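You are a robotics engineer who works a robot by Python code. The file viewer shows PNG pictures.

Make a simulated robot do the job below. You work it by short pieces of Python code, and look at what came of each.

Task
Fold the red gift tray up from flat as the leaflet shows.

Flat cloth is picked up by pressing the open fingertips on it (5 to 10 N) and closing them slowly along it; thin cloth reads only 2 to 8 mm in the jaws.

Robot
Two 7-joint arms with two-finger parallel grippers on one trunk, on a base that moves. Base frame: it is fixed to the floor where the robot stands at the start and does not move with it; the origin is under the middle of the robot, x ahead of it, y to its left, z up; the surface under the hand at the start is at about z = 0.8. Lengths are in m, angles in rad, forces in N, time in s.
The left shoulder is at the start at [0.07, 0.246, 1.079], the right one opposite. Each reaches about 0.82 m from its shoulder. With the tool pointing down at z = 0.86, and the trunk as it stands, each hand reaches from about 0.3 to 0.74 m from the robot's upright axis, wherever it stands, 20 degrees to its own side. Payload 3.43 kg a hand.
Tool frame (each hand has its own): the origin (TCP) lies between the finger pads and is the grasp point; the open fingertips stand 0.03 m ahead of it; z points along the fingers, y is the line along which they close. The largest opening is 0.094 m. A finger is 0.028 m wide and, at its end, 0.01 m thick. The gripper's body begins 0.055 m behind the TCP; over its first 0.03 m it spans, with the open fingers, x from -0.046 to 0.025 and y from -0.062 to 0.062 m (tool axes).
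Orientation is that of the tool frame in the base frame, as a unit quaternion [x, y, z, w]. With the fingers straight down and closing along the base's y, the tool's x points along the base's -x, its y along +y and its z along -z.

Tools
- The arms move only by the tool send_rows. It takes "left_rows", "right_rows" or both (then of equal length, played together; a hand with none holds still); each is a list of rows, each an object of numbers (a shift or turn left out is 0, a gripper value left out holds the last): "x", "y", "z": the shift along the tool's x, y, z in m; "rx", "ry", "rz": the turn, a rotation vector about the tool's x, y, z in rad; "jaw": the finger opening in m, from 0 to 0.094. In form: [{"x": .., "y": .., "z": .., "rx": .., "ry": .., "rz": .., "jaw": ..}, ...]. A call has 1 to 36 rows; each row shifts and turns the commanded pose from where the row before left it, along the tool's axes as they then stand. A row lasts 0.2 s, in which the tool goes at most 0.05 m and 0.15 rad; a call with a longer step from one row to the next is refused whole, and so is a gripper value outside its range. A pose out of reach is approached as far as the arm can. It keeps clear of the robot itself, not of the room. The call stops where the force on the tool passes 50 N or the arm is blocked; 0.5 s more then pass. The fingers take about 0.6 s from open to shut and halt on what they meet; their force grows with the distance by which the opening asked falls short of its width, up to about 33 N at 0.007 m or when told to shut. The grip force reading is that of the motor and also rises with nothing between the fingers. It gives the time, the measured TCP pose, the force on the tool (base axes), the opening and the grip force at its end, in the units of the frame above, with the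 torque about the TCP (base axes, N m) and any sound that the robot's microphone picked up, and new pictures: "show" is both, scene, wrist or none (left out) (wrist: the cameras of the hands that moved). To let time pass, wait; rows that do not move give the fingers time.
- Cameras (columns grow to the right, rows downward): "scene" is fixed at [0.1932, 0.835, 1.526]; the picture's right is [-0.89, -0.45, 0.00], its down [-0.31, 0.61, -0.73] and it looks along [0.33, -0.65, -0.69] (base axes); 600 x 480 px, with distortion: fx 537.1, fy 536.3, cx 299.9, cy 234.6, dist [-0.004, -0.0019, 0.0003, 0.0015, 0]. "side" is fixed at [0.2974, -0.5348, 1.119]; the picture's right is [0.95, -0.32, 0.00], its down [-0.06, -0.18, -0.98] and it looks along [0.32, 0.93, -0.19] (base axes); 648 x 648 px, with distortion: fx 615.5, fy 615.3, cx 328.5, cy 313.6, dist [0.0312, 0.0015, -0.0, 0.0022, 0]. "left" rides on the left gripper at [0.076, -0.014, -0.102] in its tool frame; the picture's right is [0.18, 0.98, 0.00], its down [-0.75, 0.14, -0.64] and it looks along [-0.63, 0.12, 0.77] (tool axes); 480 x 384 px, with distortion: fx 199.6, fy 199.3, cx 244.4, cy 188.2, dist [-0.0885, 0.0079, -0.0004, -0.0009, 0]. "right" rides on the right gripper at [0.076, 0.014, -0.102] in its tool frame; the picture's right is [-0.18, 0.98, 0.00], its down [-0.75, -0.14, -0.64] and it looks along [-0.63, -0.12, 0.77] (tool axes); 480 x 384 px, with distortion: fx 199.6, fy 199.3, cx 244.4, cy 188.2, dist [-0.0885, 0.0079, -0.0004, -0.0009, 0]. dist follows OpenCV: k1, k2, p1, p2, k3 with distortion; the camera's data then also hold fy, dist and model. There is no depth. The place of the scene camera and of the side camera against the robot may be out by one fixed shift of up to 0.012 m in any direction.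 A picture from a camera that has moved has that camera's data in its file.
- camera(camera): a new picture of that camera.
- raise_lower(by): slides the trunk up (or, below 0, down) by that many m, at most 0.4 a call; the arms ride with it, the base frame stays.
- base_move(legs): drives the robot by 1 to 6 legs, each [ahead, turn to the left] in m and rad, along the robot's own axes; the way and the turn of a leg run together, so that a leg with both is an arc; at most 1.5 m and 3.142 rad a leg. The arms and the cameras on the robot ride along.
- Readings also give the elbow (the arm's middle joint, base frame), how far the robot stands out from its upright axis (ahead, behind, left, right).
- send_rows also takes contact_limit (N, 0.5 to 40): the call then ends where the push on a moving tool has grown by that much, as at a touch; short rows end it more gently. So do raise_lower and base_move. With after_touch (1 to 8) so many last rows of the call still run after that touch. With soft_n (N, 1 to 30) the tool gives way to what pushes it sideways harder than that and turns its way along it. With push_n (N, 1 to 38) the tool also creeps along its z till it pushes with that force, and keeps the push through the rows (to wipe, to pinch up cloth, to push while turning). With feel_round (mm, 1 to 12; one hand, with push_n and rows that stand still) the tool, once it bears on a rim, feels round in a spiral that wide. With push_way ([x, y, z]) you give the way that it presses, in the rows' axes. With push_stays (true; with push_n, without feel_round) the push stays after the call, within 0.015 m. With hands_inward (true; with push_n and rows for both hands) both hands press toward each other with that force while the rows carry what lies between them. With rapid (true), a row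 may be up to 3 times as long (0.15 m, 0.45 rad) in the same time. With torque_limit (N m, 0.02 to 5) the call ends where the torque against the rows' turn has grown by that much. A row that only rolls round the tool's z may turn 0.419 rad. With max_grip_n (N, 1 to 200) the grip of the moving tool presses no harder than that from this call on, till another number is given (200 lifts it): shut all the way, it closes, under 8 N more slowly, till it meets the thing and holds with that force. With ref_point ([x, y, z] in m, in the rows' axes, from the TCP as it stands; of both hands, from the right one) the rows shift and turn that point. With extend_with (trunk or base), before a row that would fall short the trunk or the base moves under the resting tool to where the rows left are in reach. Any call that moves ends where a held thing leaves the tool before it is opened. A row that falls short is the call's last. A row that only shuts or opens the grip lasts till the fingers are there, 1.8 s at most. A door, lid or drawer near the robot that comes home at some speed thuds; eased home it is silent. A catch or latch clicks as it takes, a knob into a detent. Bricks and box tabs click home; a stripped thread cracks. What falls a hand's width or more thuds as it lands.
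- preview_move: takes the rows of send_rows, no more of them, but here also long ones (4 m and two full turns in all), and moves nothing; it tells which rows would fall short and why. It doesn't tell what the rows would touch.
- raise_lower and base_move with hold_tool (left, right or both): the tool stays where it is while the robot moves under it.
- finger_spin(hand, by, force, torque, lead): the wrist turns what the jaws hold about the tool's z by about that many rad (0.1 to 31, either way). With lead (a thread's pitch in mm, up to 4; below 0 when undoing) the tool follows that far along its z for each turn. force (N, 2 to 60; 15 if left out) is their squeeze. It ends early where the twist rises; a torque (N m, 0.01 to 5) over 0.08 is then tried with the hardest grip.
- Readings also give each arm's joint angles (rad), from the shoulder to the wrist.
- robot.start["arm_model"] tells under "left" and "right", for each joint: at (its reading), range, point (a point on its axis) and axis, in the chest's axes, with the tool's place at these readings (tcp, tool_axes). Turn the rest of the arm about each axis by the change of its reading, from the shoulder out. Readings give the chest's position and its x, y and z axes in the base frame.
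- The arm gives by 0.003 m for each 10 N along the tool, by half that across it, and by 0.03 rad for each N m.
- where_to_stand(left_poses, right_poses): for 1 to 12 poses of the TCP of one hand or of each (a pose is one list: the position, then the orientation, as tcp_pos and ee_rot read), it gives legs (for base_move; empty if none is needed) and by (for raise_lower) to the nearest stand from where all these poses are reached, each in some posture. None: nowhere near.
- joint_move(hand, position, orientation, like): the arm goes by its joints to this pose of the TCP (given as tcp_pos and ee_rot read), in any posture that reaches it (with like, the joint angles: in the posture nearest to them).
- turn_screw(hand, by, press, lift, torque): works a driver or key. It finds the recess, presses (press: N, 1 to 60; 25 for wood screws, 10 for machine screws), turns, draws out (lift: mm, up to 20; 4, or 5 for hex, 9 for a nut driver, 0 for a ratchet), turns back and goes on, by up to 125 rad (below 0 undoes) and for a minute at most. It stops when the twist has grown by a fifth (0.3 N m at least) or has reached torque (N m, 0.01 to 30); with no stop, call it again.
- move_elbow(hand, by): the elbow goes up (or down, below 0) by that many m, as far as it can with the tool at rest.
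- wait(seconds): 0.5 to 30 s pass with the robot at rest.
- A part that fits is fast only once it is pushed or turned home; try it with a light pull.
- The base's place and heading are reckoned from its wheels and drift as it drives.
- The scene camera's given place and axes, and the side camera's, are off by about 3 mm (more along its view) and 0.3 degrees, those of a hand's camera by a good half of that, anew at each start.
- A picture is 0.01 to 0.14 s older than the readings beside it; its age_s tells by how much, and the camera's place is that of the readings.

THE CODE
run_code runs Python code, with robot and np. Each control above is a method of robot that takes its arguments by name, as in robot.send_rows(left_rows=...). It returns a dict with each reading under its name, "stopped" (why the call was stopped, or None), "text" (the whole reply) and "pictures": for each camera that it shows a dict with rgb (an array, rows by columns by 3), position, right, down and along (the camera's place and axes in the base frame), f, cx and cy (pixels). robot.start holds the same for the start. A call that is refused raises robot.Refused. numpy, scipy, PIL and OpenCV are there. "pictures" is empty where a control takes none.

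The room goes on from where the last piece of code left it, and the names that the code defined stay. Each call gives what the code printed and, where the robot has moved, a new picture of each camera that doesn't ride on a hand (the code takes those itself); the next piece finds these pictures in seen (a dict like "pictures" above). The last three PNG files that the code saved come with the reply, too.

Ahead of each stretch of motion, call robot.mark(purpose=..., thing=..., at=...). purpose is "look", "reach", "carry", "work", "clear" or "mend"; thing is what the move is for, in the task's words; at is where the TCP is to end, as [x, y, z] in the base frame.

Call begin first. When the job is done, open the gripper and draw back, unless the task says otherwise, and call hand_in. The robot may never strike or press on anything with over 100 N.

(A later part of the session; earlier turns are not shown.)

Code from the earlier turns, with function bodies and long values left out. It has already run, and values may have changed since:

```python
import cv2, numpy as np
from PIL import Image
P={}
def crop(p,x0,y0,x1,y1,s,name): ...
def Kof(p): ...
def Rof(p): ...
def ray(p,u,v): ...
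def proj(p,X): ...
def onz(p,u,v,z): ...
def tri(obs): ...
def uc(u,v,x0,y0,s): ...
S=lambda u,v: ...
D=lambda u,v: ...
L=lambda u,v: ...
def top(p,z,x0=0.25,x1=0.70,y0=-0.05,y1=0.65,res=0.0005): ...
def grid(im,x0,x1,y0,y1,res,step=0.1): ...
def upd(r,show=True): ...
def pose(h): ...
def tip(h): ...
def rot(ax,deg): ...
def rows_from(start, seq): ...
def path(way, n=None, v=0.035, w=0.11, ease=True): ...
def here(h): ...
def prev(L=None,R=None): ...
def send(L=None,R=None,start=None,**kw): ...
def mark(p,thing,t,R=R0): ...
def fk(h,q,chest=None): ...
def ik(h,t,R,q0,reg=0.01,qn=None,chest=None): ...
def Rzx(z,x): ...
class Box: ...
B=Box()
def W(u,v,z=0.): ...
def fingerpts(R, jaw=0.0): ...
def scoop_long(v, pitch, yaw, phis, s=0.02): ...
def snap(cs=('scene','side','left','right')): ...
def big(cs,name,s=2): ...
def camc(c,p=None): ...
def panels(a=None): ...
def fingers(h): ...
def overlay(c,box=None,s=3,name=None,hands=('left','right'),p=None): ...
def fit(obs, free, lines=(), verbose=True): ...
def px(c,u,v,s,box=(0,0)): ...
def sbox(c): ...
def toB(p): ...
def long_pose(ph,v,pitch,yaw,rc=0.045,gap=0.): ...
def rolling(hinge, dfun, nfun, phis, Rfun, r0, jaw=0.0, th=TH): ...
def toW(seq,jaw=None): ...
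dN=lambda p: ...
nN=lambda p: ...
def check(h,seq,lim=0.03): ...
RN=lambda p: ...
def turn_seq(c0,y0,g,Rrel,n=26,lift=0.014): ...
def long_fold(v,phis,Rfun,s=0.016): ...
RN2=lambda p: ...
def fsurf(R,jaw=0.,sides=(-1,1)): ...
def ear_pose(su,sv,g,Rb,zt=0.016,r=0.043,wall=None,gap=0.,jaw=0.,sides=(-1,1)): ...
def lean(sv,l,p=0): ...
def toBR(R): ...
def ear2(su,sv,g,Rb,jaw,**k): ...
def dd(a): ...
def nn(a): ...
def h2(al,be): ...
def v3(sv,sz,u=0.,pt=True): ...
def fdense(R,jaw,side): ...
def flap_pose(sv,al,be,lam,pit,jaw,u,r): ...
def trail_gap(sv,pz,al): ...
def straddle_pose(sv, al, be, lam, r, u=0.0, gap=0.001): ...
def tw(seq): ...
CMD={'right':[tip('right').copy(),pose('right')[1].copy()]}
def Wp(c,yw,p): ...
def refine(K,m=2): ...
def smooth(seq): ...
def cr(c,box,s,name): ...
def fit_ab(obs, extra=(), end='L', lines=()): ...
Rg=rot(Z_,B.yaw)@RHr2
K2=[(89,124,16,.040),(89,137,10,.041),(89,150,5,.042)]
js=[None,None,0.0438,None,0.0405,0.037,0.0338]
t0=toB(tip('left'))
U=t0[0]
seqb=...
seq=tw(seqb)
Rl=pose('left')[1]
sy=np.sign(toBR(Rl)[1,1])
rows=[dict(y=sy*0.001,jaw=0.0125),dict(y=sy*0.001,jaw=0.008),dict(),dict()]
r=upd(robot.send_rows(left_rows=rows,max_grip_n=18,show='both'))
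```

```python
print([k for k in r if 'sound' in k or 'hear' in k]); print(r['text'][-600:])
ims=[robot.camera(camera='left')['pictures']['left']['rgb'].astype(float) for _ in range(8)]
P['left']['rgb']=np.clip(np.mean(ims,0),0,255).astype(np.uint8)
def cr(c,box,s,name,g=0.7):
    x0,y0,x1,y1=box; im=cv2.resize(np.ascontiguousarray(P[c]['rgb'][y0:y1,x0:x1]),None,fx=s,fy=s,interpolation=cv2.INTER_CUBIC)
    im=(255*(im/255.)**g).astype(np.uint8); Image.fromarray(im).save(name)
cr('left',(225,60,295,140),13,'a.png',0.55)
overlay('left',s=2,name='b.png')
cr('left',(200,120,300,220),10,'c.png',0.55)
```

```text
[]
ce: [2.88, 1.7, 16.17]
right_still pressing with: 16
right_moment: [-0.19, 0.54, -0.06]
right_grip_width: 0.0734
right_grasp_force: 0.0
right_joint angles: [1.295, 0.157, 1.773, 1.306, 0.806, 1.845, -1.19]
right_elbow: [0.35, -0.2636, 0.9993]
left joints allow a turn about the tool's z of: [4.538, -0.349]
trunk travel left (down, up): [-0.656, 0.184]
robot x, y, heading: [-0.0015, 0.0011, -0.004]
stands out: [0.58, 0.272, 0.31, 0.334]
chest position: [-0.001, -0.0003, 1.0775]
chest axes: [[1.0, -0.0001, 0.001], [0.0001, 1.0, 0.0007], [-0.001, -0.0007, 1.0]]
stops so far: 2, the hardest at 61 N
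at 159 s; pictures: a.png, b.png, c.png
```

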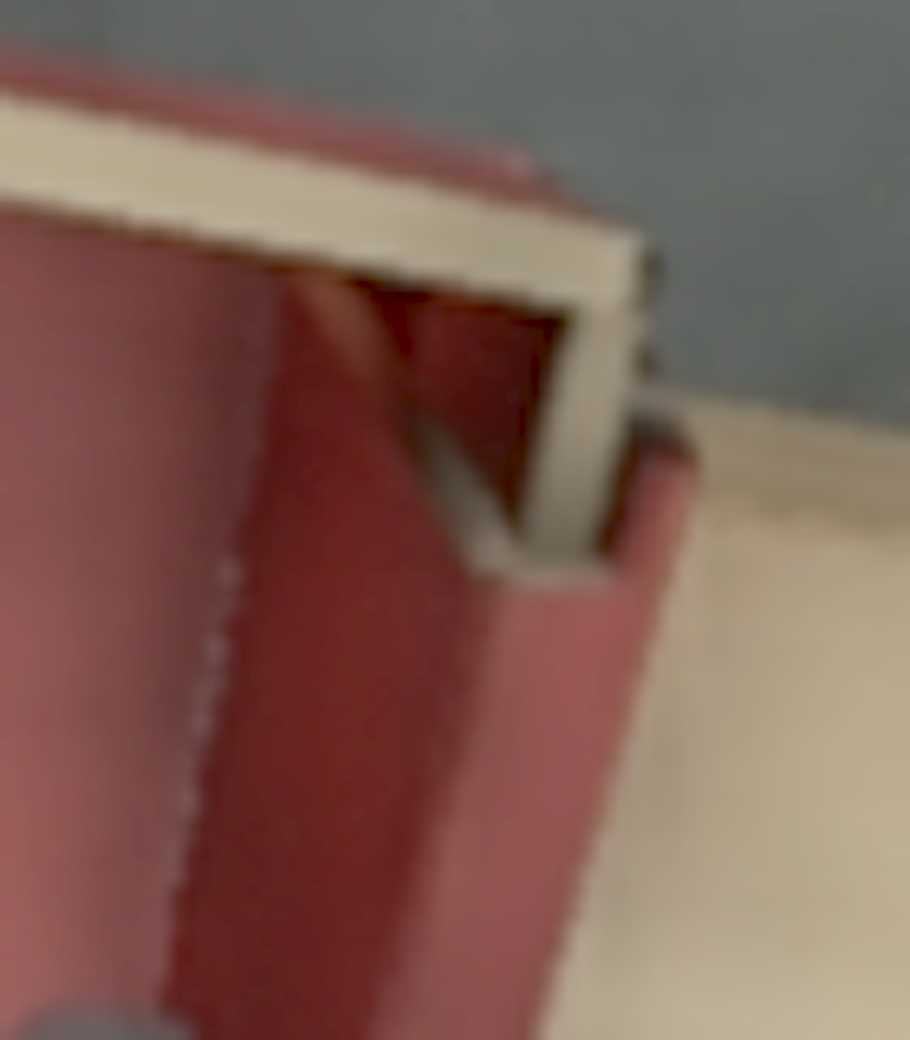

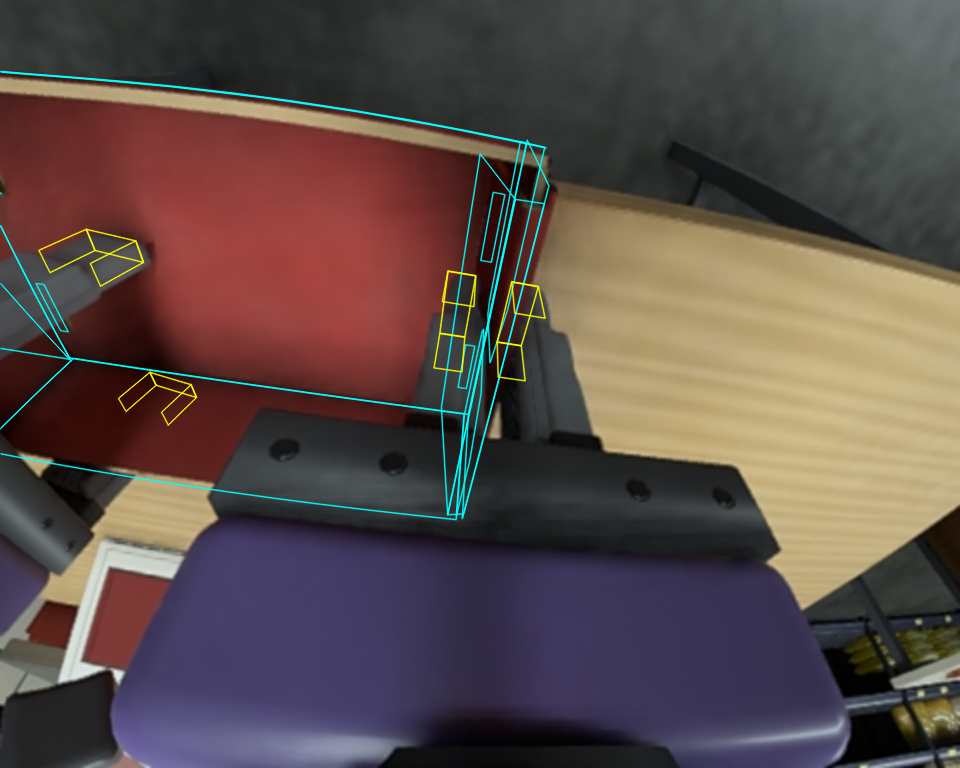

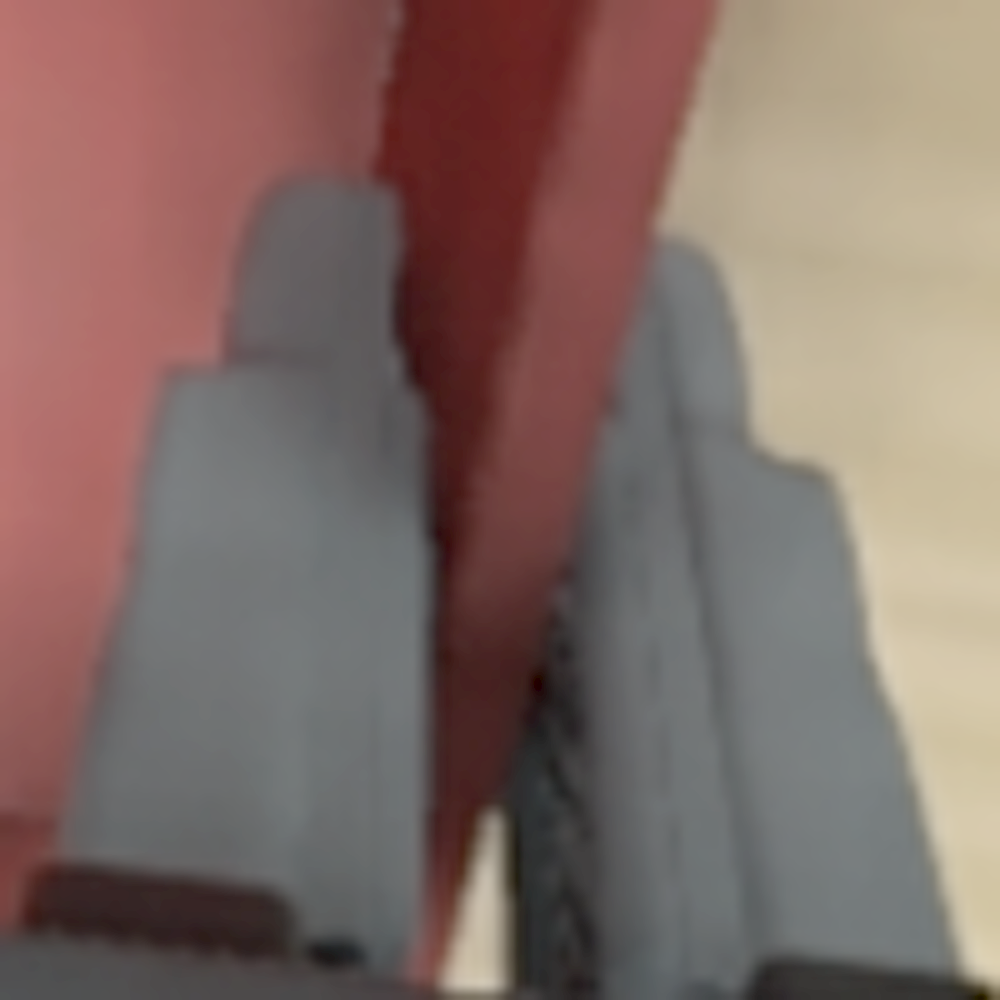

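```python
pc=camc('left')
def at(u,v,z,s=13,b=(225,60),c='left'):
    pc=camc(c); o,d=ray(pc,*px(c,u,v,s,b)); t=(B.c[2]+z-o[2])/d[2]; return np.round(toB(o+t*d)*1000,1)
print('cam',np.round(toB(pc['position'])*1000,1))
print('base corner',at(530,160,0.0))
for q in [(280,290),(225,575),(185,850),(165,1000)]: print('inner bottom',at(*q,0.002))
for q in [(490,590),(375,1030)]: print('h2',at(*q,0.064))
for q in [(697,460),(545,1030),(635,460)]: print('outer top',at(*q,0.064))
for q in [(640,240),(565,320),(610,540),(525,540)]: print('ear',at(*q,0.063))
for q in [(645,250)]: print('?',at(*q,0.03))
print(toB(tip('left')))
```

```text
cam [-90.1  95.5 159. ]
base corner [-68.9 114.4   0. ]
inner bottom [-60.1 102.1   2. ]
inner bottom [-44.  101.8   2. ]
inner bottom [-26.8 102.3   2. ]
inner bottom [-16.5 102.7   2. ]
h2 [-63.5 108.7  64. ]
h2 [-45.8 108.2  64. ]
outer top [-69.2 114.7  64. ]
outer top [-47.1 114.9  64. ]
outer top [-68.8 112.6  64. ]
ear [-75.6 111.1  63. ]
ear [-72.6 109.2  63. ]
ear [-65.7 112.6  63. ]
ear [-65.1 109.7  63. ]
? [-70.2 116.8  30. ]
[-0.0137  0.1083  0.0263]
at 159 s; pictures: none, as the robot has not moved
```

```python
rows=[dict(y=sy*0.0005,jaw=0.0),dict(),dict(),dict()]
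r=upd(robot.send_rows(left_rows=rows,max_grip_n=32,show='both'))
def avg(c,n=6):
    ps=[robot.camera(camera=c)['pictures'][c] for _ in range(n)]
    p=dict(ps[-1]); p['rgb']=np.clip(np.mean([q['rgb'].astype(float) for q in ps],0),0,255).astype(np.uint8); P[c]=p
snap(); avg('left')
cr('left',(225,60,295,140),13,'a.png',0.55)
print(toB(tip('left')))
```

```text
t 160.2 stopped: None
  left tip [0.4392 0.2127 0.8282] z [-0.0041  0.0017 -1.    ] F [0.5, -6.4, 0.7] M [-0.03, -0.05, -0.01] jaw 0.0126 33.1 q [2.637, -0.216, -0.003, 2.065, 0.52, -0.693, 0.14]
  right tip [0.5134 0.0591 0.8029] z [-0.056   0.1668 -0.9844] F [2.2, 1.6, 16.5] M [-0.16, 0.51, -0.04] jaw 0.0734 0.1 q [1.295, 0.157, 1.773, 1.306, 0.806, 1.845, -1.19]
left joints allow a turn about the tool's z of: [4.538, -0.349]
chest position: [-0.001, -0.0005, 1.0775]
stops so far: 2, the hardest at 61 N
[-0.0137  0.1087  0.0262]
at 160 s; pictures: scene, side, a.png
```

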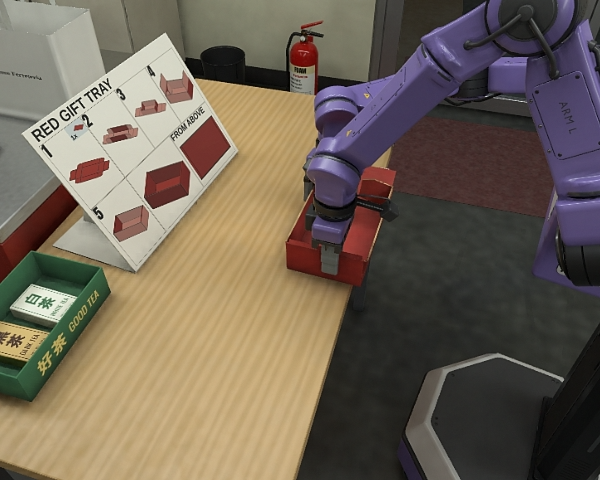

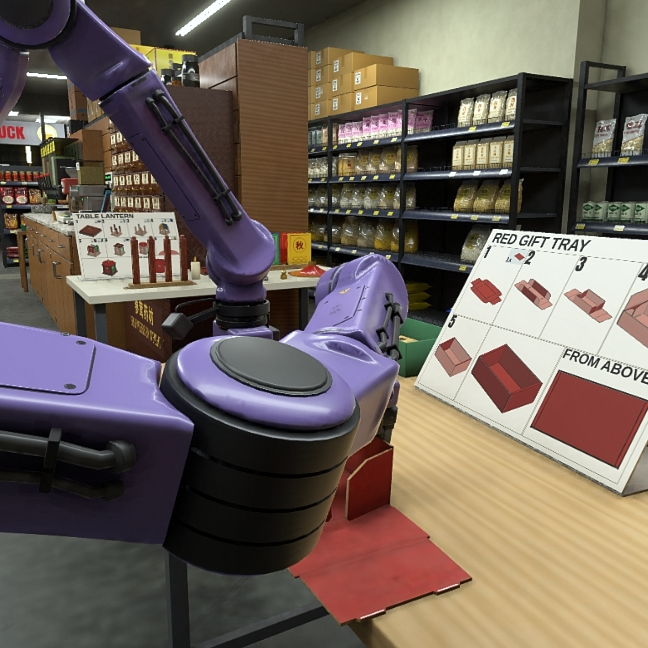

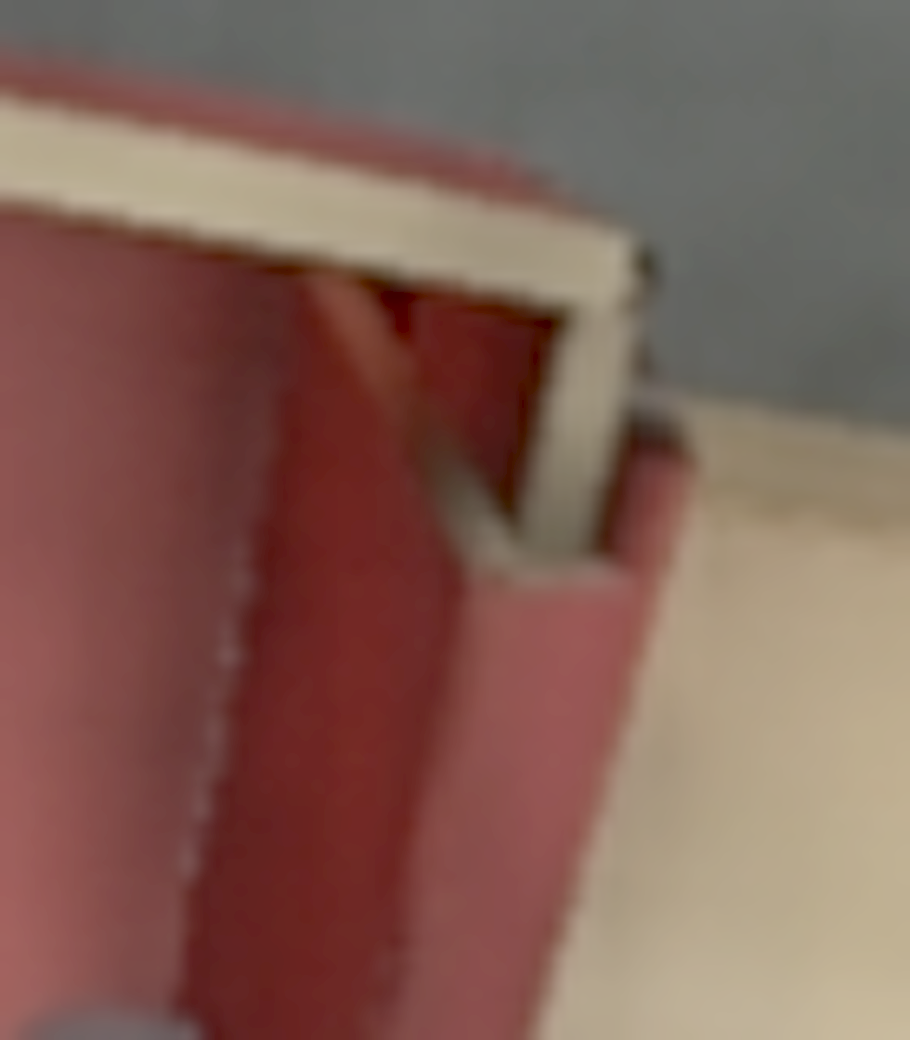

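```python
rows=[dict(z=0.003,jaw=0.0) for _ in range(5)]+[dict(),dict()]
mark('work','left inner wall and its tabs',tip('left')-[0,0,0.008],pose('left')[1])
r=upd(robot.send_rows(left_rows=rows,max_grip_n=20,contact_limit=38,show='both'))
snap(); avg('left')
cr('left',(225,50,295,130),13,'a.png',0.55)
overlay('scene',box=(260,160,400,290),s=7,name='b.png')
print(toB(tip('left')))
```

```text
t 161.8 stopped: None
  left tip [0.4405 0.2136 0.8235] z [ 0.0058  0.0024 -1.    ] F [-1.9, -6.2, 23.3] M [-0.04, -0.03, -0.06] jaw 0.0127 21.3 q [2.62, -0.213, -0.003, 2.061, 0.515, -0.668, 0.129]
  right tip [0.5131 0.059  0.8031] z [-0.053   0.1671 -0.9845] F [7.4, 4.9, 16.0] M [-0.14, 0.52, -0.06] jaw 0.0733 0.1 q [1.293, 0.157, 1.775, 1.302, 0.805, 1.84, -1.189]
left joints allow a turn about the tool's z of: [4.538, -0.349]
chest position: [-0.0019, -0.0002, 1.0774]
stops so far: 2, the hardest at 61 N
[-0.0123  0.1094  0.0215]
at 162 s; pictures: scene, side, a.png, b.png
```

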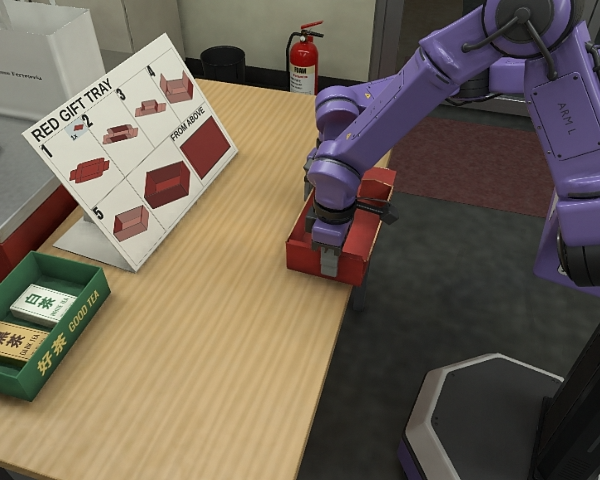

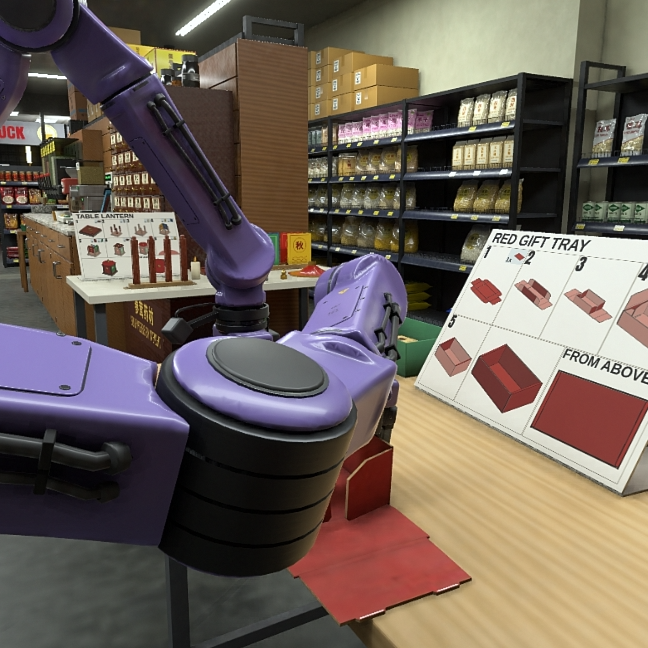

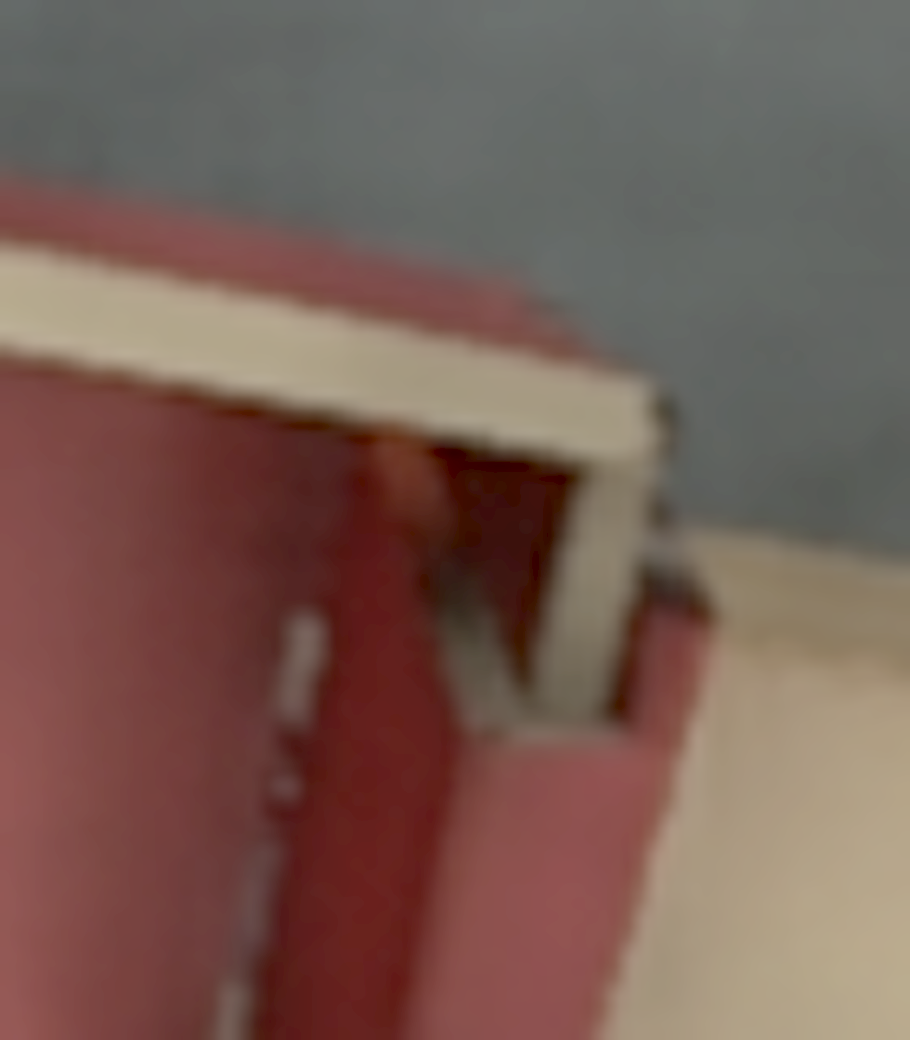

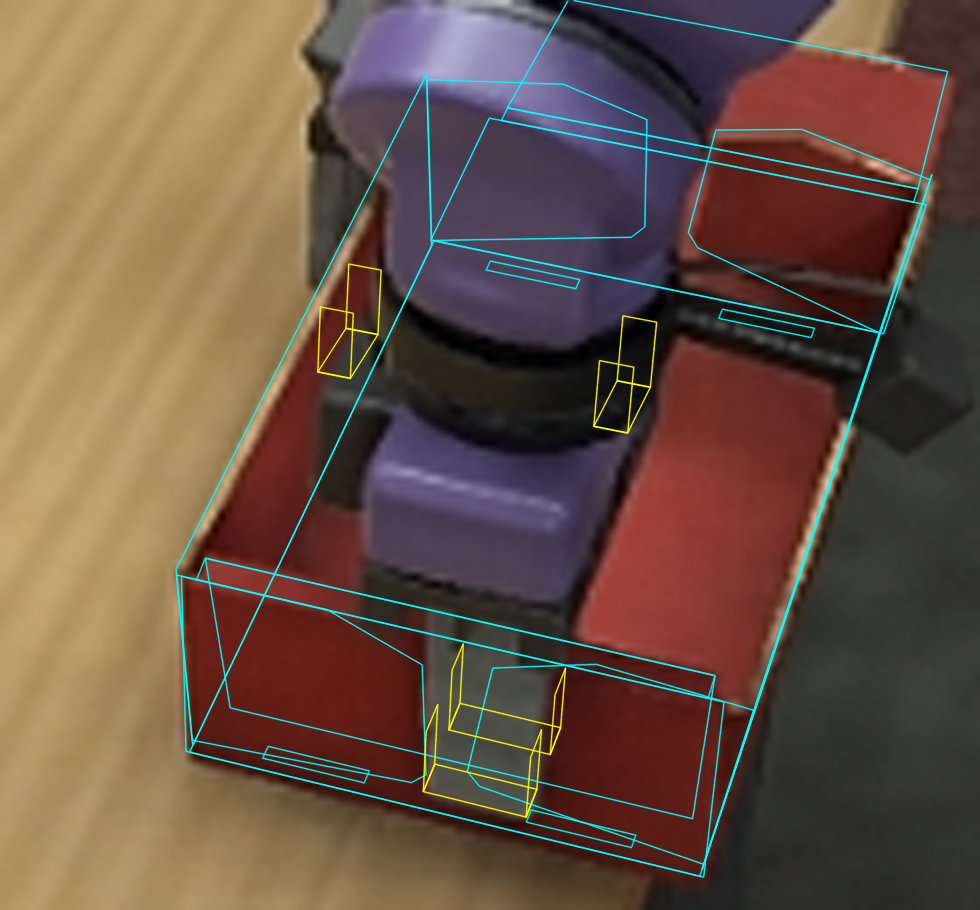

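```python
print(r['text']); print(r.keys())
b=(225,50)
print('base corner',at(520,295,0.0,b=b))
for q in [(365,440),(330,620),(262,1020)]: print('inner bottom',at(*q,0.002,b=b))
for q in [(285,615),(220,1020)]: print('slot edge',at(*q,0.002,b=b))
for q in [(465,740),(408,1030)]: print('h2',at(*q,0.064,b=b))
for q in [(715,615),(605,1030)]: print('outer top',at(*q,0.064,b=b))
for q in [(655,385),(582,470)]: print('ear',at(*q,0.063,b=b))
cr('left',(230,80,280,150),15,'a.png',0.5)
```

```text
t: 161.8
left_tcp_pos: [0.4403, 0.2135, 0.8535]
left_ee_rot: [-0.074, 0.997, 0.001, 0.003]
left_ft_force: [-1.9, -6.2, 23.3]
left_mean force: [-1.86, -6.71, 24.56]
left_moment: [-0.04, -0.03, -0.06]
left_grip_width: 0.0127
left_grasp_force: 21.3
left_joint angles: [2.62, -0.213, -0.003, 2.061, 0.515, -0.668, 0.129]
left_elbow: [0.2374, 0.1862, 1.3074]
right_tcp_pos: [0.5147, 0.054, 0.8326]
right_ee_rot: [0.652, 0.753, 0.046, -0.075]
right_ft_force: [7.4, 4.9, 16.0]
right_mean force: [6.83, 4.63, 15.67]
right_still pressing with: 16
right_moment: [-0.14, 0.52, -0.06]
right_grip_width: 0.0733
right_grasp_force: 0.1
right_joint angles: [1.293, 0.157, 1.775, 1.302, 0.805, 1.84, -1.189]
right_elbow: [0.35, -0.2636, 0.9993]
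left joints allow a turn about the tool's z of: [4.538, -0.349]
trunk travel left (down, up): [-0.656, 0.184]
robot x, y, heading: [-0.0015, 0.0011, -0.004]
stands out: [0.579, 0.272, 0.31, 0.335]
chest position: [-0.0019, -0.0002, 1.0774]
chest axes: [[1.0, 0.0001, 0.003], [-0.0001, 1.0, 0.0015], [-0.003, -0.0015, 1.0]]
stops so far: 2, the hardest at 61 N
dict_keys(['stopped', 'text', 't', 'left_tcp_pos', 'left_ee_rot', 'left_ft_force', 'left_mean force', 'left_moment', 'left_grip_width', 'left_grasp_force', 'left_joint angles', 'left_elbow', 'right_tcp_pos', 'right_ee_rot', 'right_ft_force', 'right_mean force', 'right_still pressing with', 'right_moment', 'right_grip_width', 'right_grasp_force', 'right_joint angles', 'right_elbow', "left joints allow a turn about the tool's z of", 'trunk travel left (down, up)', 'robot x, y, heading', 'stands out', 'chest position', 'chest axes', 'stops so far', 'pictures'])
base corner [-67.8 114.7   0. ]
inner bottom [-59.5 108.    2. ]
inner bottom [-49.8 107.9   2. ]
inner bottom [-25.6 108.5   2. ]
slot edge [-49.6 105.4   2. ]
slot edge [-25.1 105.9   2. ]
h2 [-63.1 108.5  64. ]
h2 [-52.4 108.8  64. ]
outer top [-68.7 115.8  64. ]
outer top [-53.7 115.9  64. ]
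ear [-75.1 112.1  63. ]
ear [-72.1 110.4  63. ]
at 162 s; pictures: a.png
```

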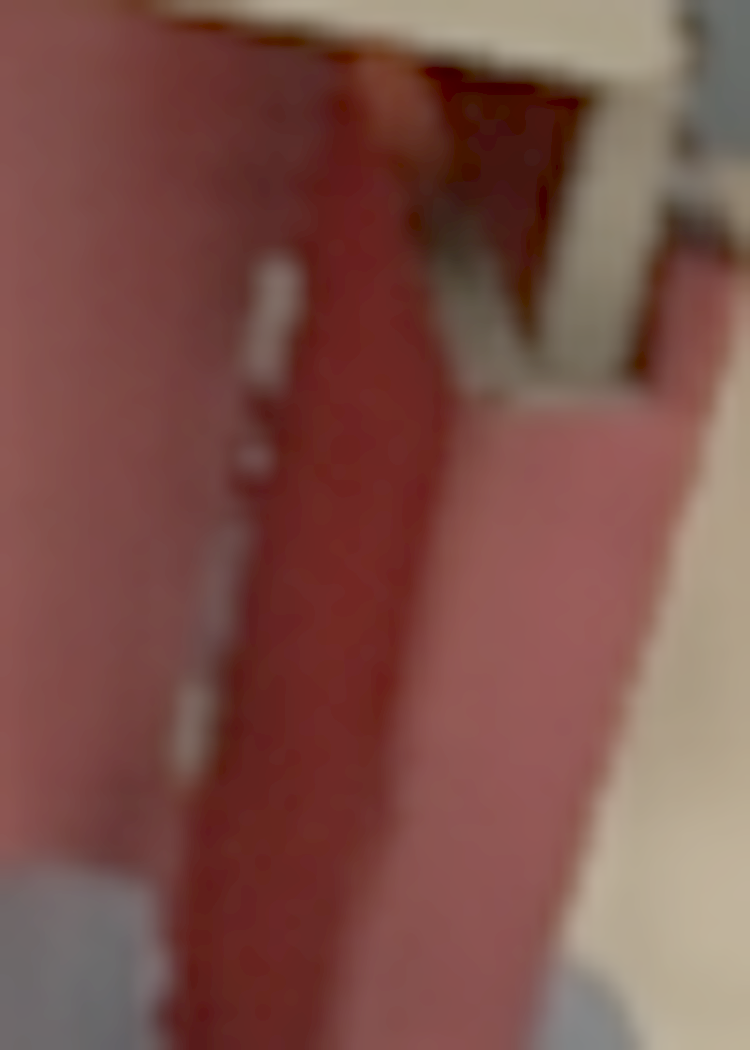

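```python
avg('left',16); avg('scene',16)
def cr2(c,box,s,name,g=0.7,lo=None,hi=None):
    x0,y0,x1,y1=box; im=cv2.resize(np.ascontiguousarray(P[c]['rgb'][y0:y1,x0:x1]).astype(np.float32),None,fx=s,fy=s,interpolation=cv2.INTER_LANCZOS4)
    lo=np.percentile(im,1) if lo is None else lo; hi=np.percentile(im,99.5) if hi is None else hi
    im=(255*np.clip((im-lo)/(hi-lo),0,1)**g).astype(np.uint8); Image.fromarray(im).save(name)
cr2('scene',(278,228,378,292),10,'a.png',0.7,10,170)
cr2('left',(248,84,286,122),26,'b.png',0.7)
cr2('left',(205,100,290,220),9,'c.png',0.6)
```

```text
at 162 s; pictures: a.png, b.png, c.png
```

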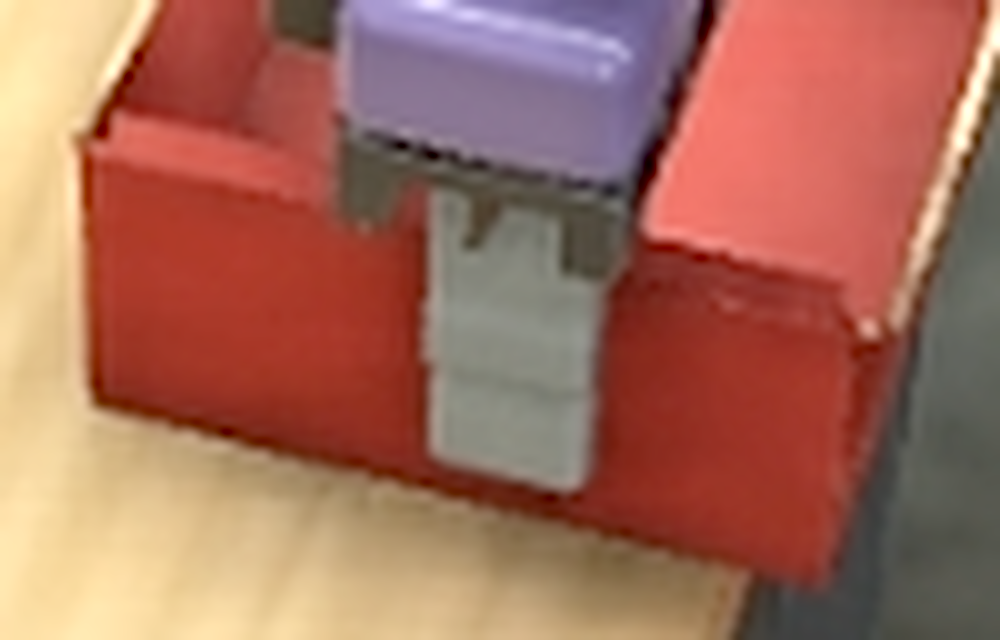

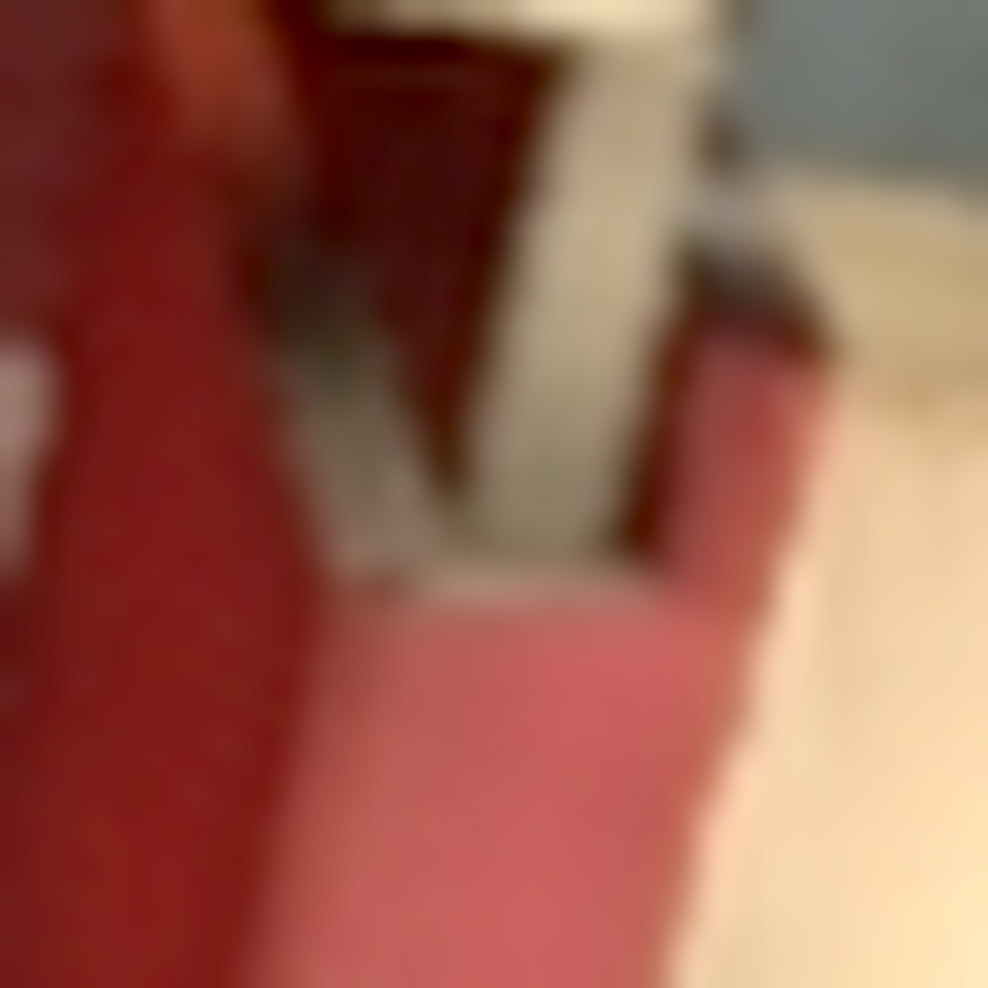

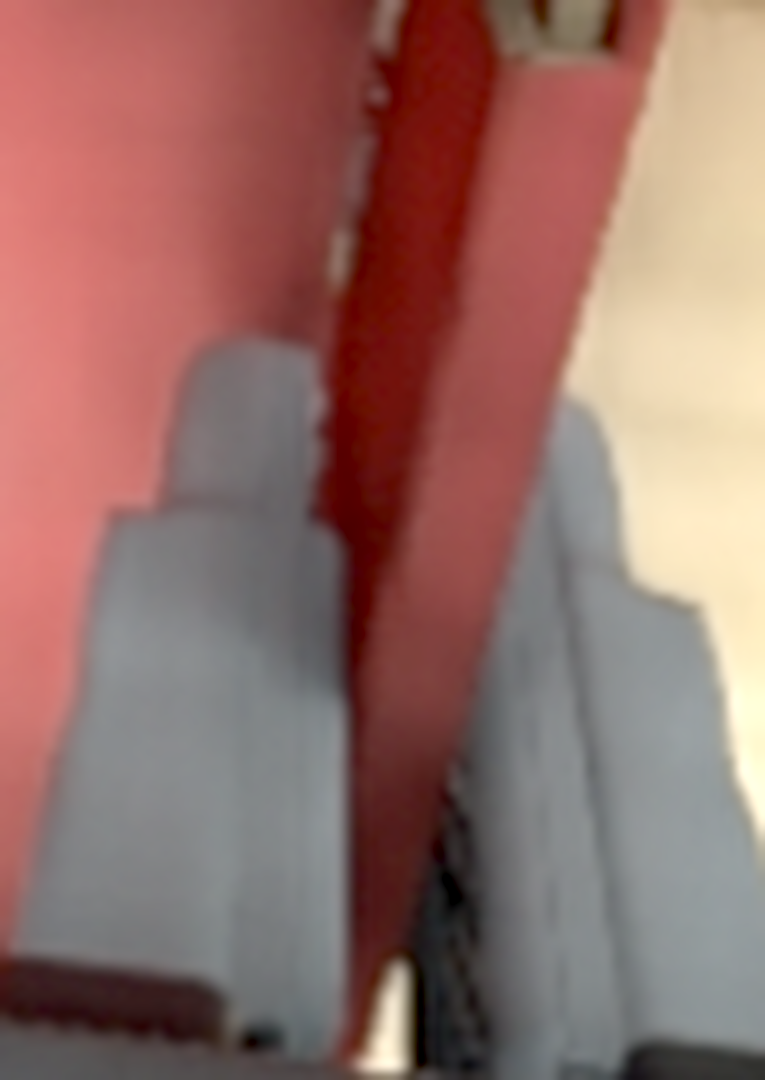

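```python
tc=tip('right')+np.array([-0.002,-0.0005,-0.007]); Zr=-Rg[:,2]
way=[(tc,Rg,0.074),(tc+Zr*0.014+[0.002,0,0],Rg,0.082),(W(0.040,-0.064,0.060),Rg,0.094),(W(0.030,-0.068,0.084),Rg,0.094),(W(0.004,-0.069,0.091),Rg,0.094)]
seq=path(way,n=8)
st={'right':(tc-0.03*Rg[:,2],Rg)}
check('right',seq,0.03)
mark('reach','near long wall of the red gift tray',W(-0.040,-0.056,0.008),Rg)
r=send(R=seq,start=st,show='both')
snap(); avg('left',4); avg('scene',6)
CMD['right']=[seq[-1][0],Rg]
cr2('scene',(278,228,378,292),10,'a.png',0.7,10,170)
overlay('left',s=2,name='b.png')
overlay('right',s=2,name='c.png')
print(toB(tip('right')),toB(tip('left')))
```

```text
right steps mm [ 3 15 20 20 21 17 16  6]
t 165.0 stopped: None
  left tip [0.4383 0.2155 0.8226] z [ 0.0038  0.0023 -1.    ] F [-1.6, -2.8, 20.7] M [-0.09, -0.1, -0.08] jaw 0.0127 20.6 q [2.618, -0.209, -0.005, 2.063, 0.513, -0.665, 0.126]
  right tip [0.4843 0.041  0.892 ] z [-0.0443  0.1718 -0.9841] F [0.5, 0.4, 0.3] M [0.01, 0.0, 0.02] jaw 0.092 0.1 q [1.442, 0.264, 1.812, 1.511, 0.88, 1.984, -1.145]
right joints allow a turn about the tool's z of: [4.887, -1.92]
chest position: [-0.0033, -0.0015, 1.076]
stops so far: 2, the hardest at 61 N
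[ 0.0052 -0.0678  0.09  ] [-0.0141  0.1116  0.0206]
at 165 s; pictures: scene, side, a.png, b.png, c.png
```

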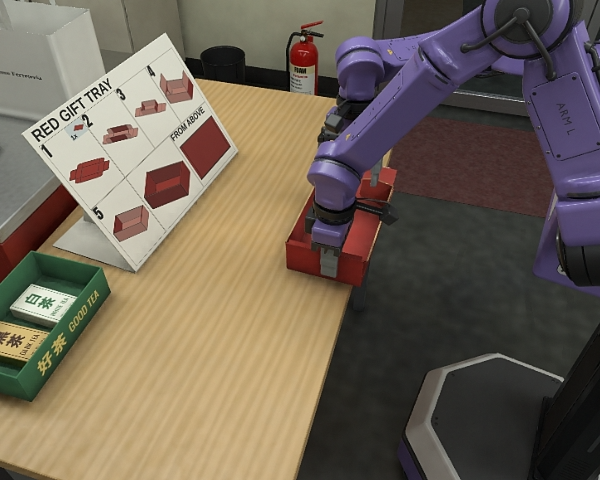

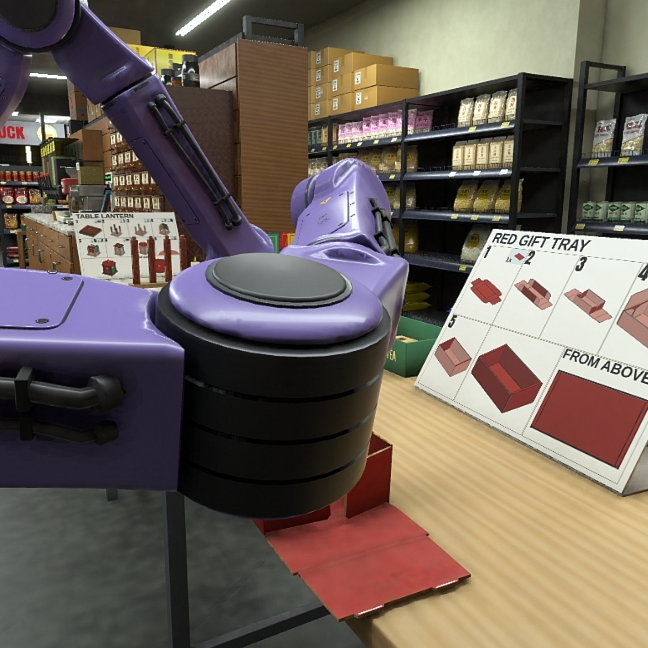

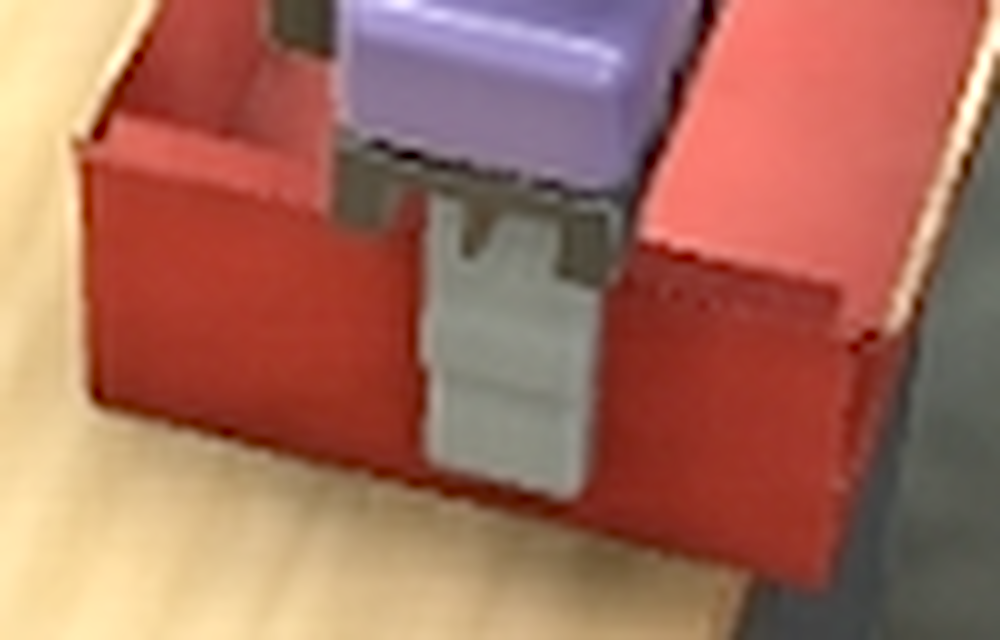

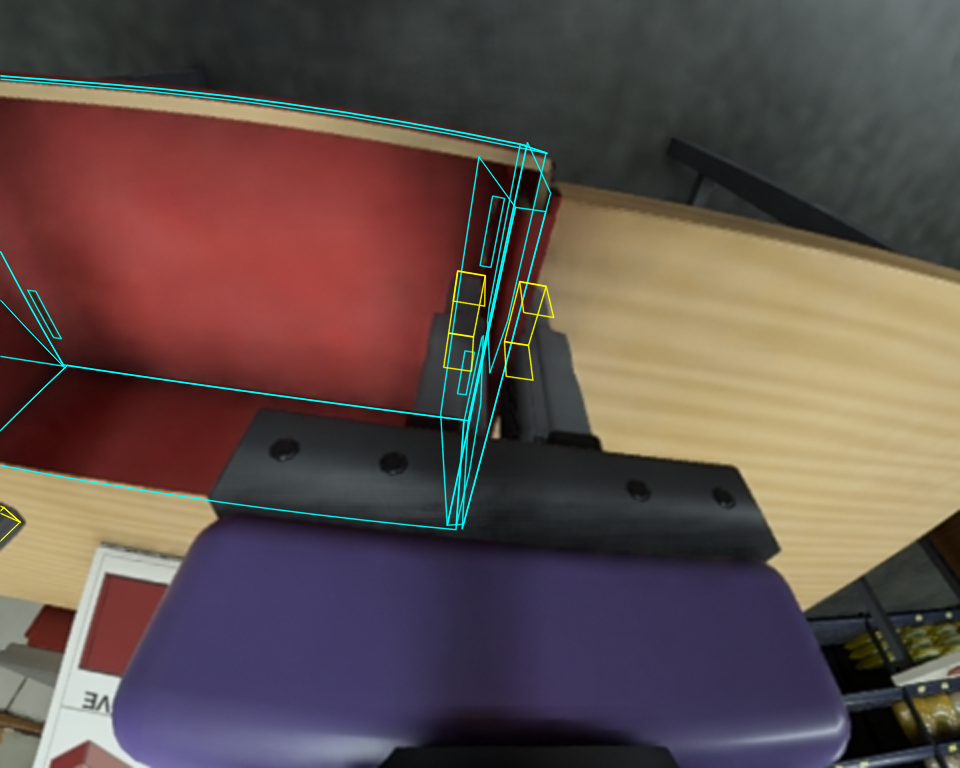

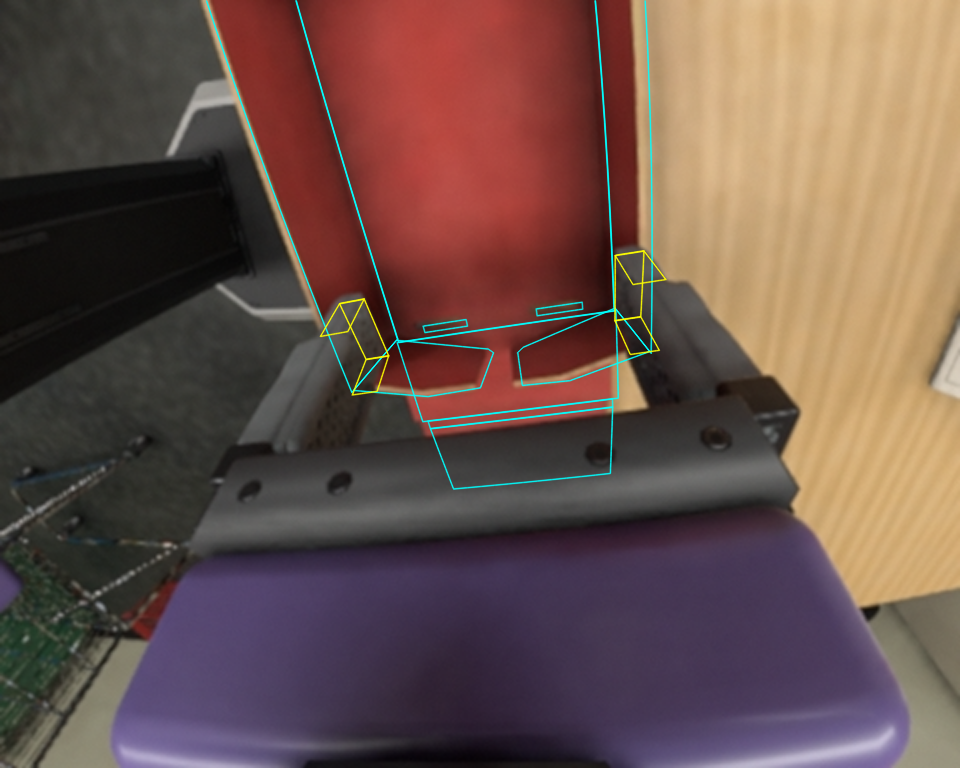

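```python
B.c[:2]=[0.4668,0.1085]; B.yaw=8.2; B.a['F']=88.5
print(toB(np.array([0.4373,0.0476,0.8046])))
way=[(CMD['right'][0],Rg,0.094),(W(-0.030,-0.069,0.086),Rg,0.094),(W(-0.045,-0.064,0.060),Rg,0.094),(W(-0.0455,-0.056,0.008),Rg,0.090)]
seq=path(way,n=7); seq=[(a,b,None) for a,b,c in seq[:-2]]+[(a,b,0.090) for a,b,c in seq[-2:]]
check('right',seq,0.03)
r=send(R=seq)
print(toB(tip('right')))
Rr=pose('right')[1]; pw=list(map(float,Rr.T@np.array([0,0,-1.])))
CMD['right']=[tip('right').copy(),Rg]
rows=[dict(z=0.005),dict(z=0.004),dict(z=0.002)]+[dict(y=0.0022,jaw=j) for j in (0.090,0.0856,0.0812,0.0768)]+[dict(jaw=0.0724),dict(),dict(),dict()]
mark('work','near long wall of the red gift tray',tip('right')+0.0088*Rr[:,1]-[0,0,0.005],Rr)
r=upd(robot.send_rows(right_rows=rows,push_n=22,push_way=pw,push_stays=True,show='both'))
snap(); avg('left',6); avg('scene',6)
cr2('scene',(278,228,378,292),10,'a.png',0.7,10,170)
cr('left',(225,50,295,130),13,'b.png',0.55)
overlay('right',s=2,name='c.png')
print(toB(tip('right')),toB(tip('left')))
```

```text
[-0.0379 -0.0561  0.0026]
right steps mm [ 9 19 20 25 23 19  6]
t 166.8 stopped: None
  left tip [0.4384 0.2155 0.8226] z [ 0.0038  0.0023 -1.    ] F [-0.8, -3.5, 20.3] M [-0.09, 0.0, -0.07] jaw 0.0127 20.2 q [2.623, -0.209, -0.005, 2.063, 0.513, -0.67, 0.127]
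  right tip [0.4309 0.0456 0.8084] z [-0.0447  0.1619 -0.9858] F [-0.5, 0.5, -0.5] M [0.02, -0.01, 0.01] jaw 0.092 0.0 q [1.25, 0.312, 1.765, 1.712, 0.756, 1.885, -0.969]
right joints allow a turn about the tool's z of: [4.887, -2.269]
chest position: [-0.0014, -0.0013, 1.0759]
stops so far: 2, the hardest at 61 N
[-0.0446 -0.0572  0.0064]
t 169.3 stopped: None
  left tip [0.4384 0.2151 0.8225] z [ 0.0037  0.0043 -1.    ] F [3.8, -1.8, 15.9] M [-0.03, 0.06, -0.04] jaw 0.0127 20.1 q [2.616, -0.213, -0.007, 2.056, 0.513, -0.672, 0.131]
  right tip [0.4399 0.0467 0.8042] z [-0.0014  0.1695 -0.9855] F [-6.2, -7.4, 22.0] M [-0.03, -1.06, -0.07] jaw 0.0735 3.3 q [1.244, 0.309, 1.754, 1.703, 0.73, 1.847, -0.951]
right joints allow a turn about the tool's z of: [5.061, -2.094]
chest position: [-0.0053, -0.002, 1.0744]
stops so far: 2, the hardest at 61 N
[-0.0355 -0.0573  0.0022] [-0.0129  0.1096  0.0205]
at 169 s; pictures: scene, side, a.png, b.png, c.png
```

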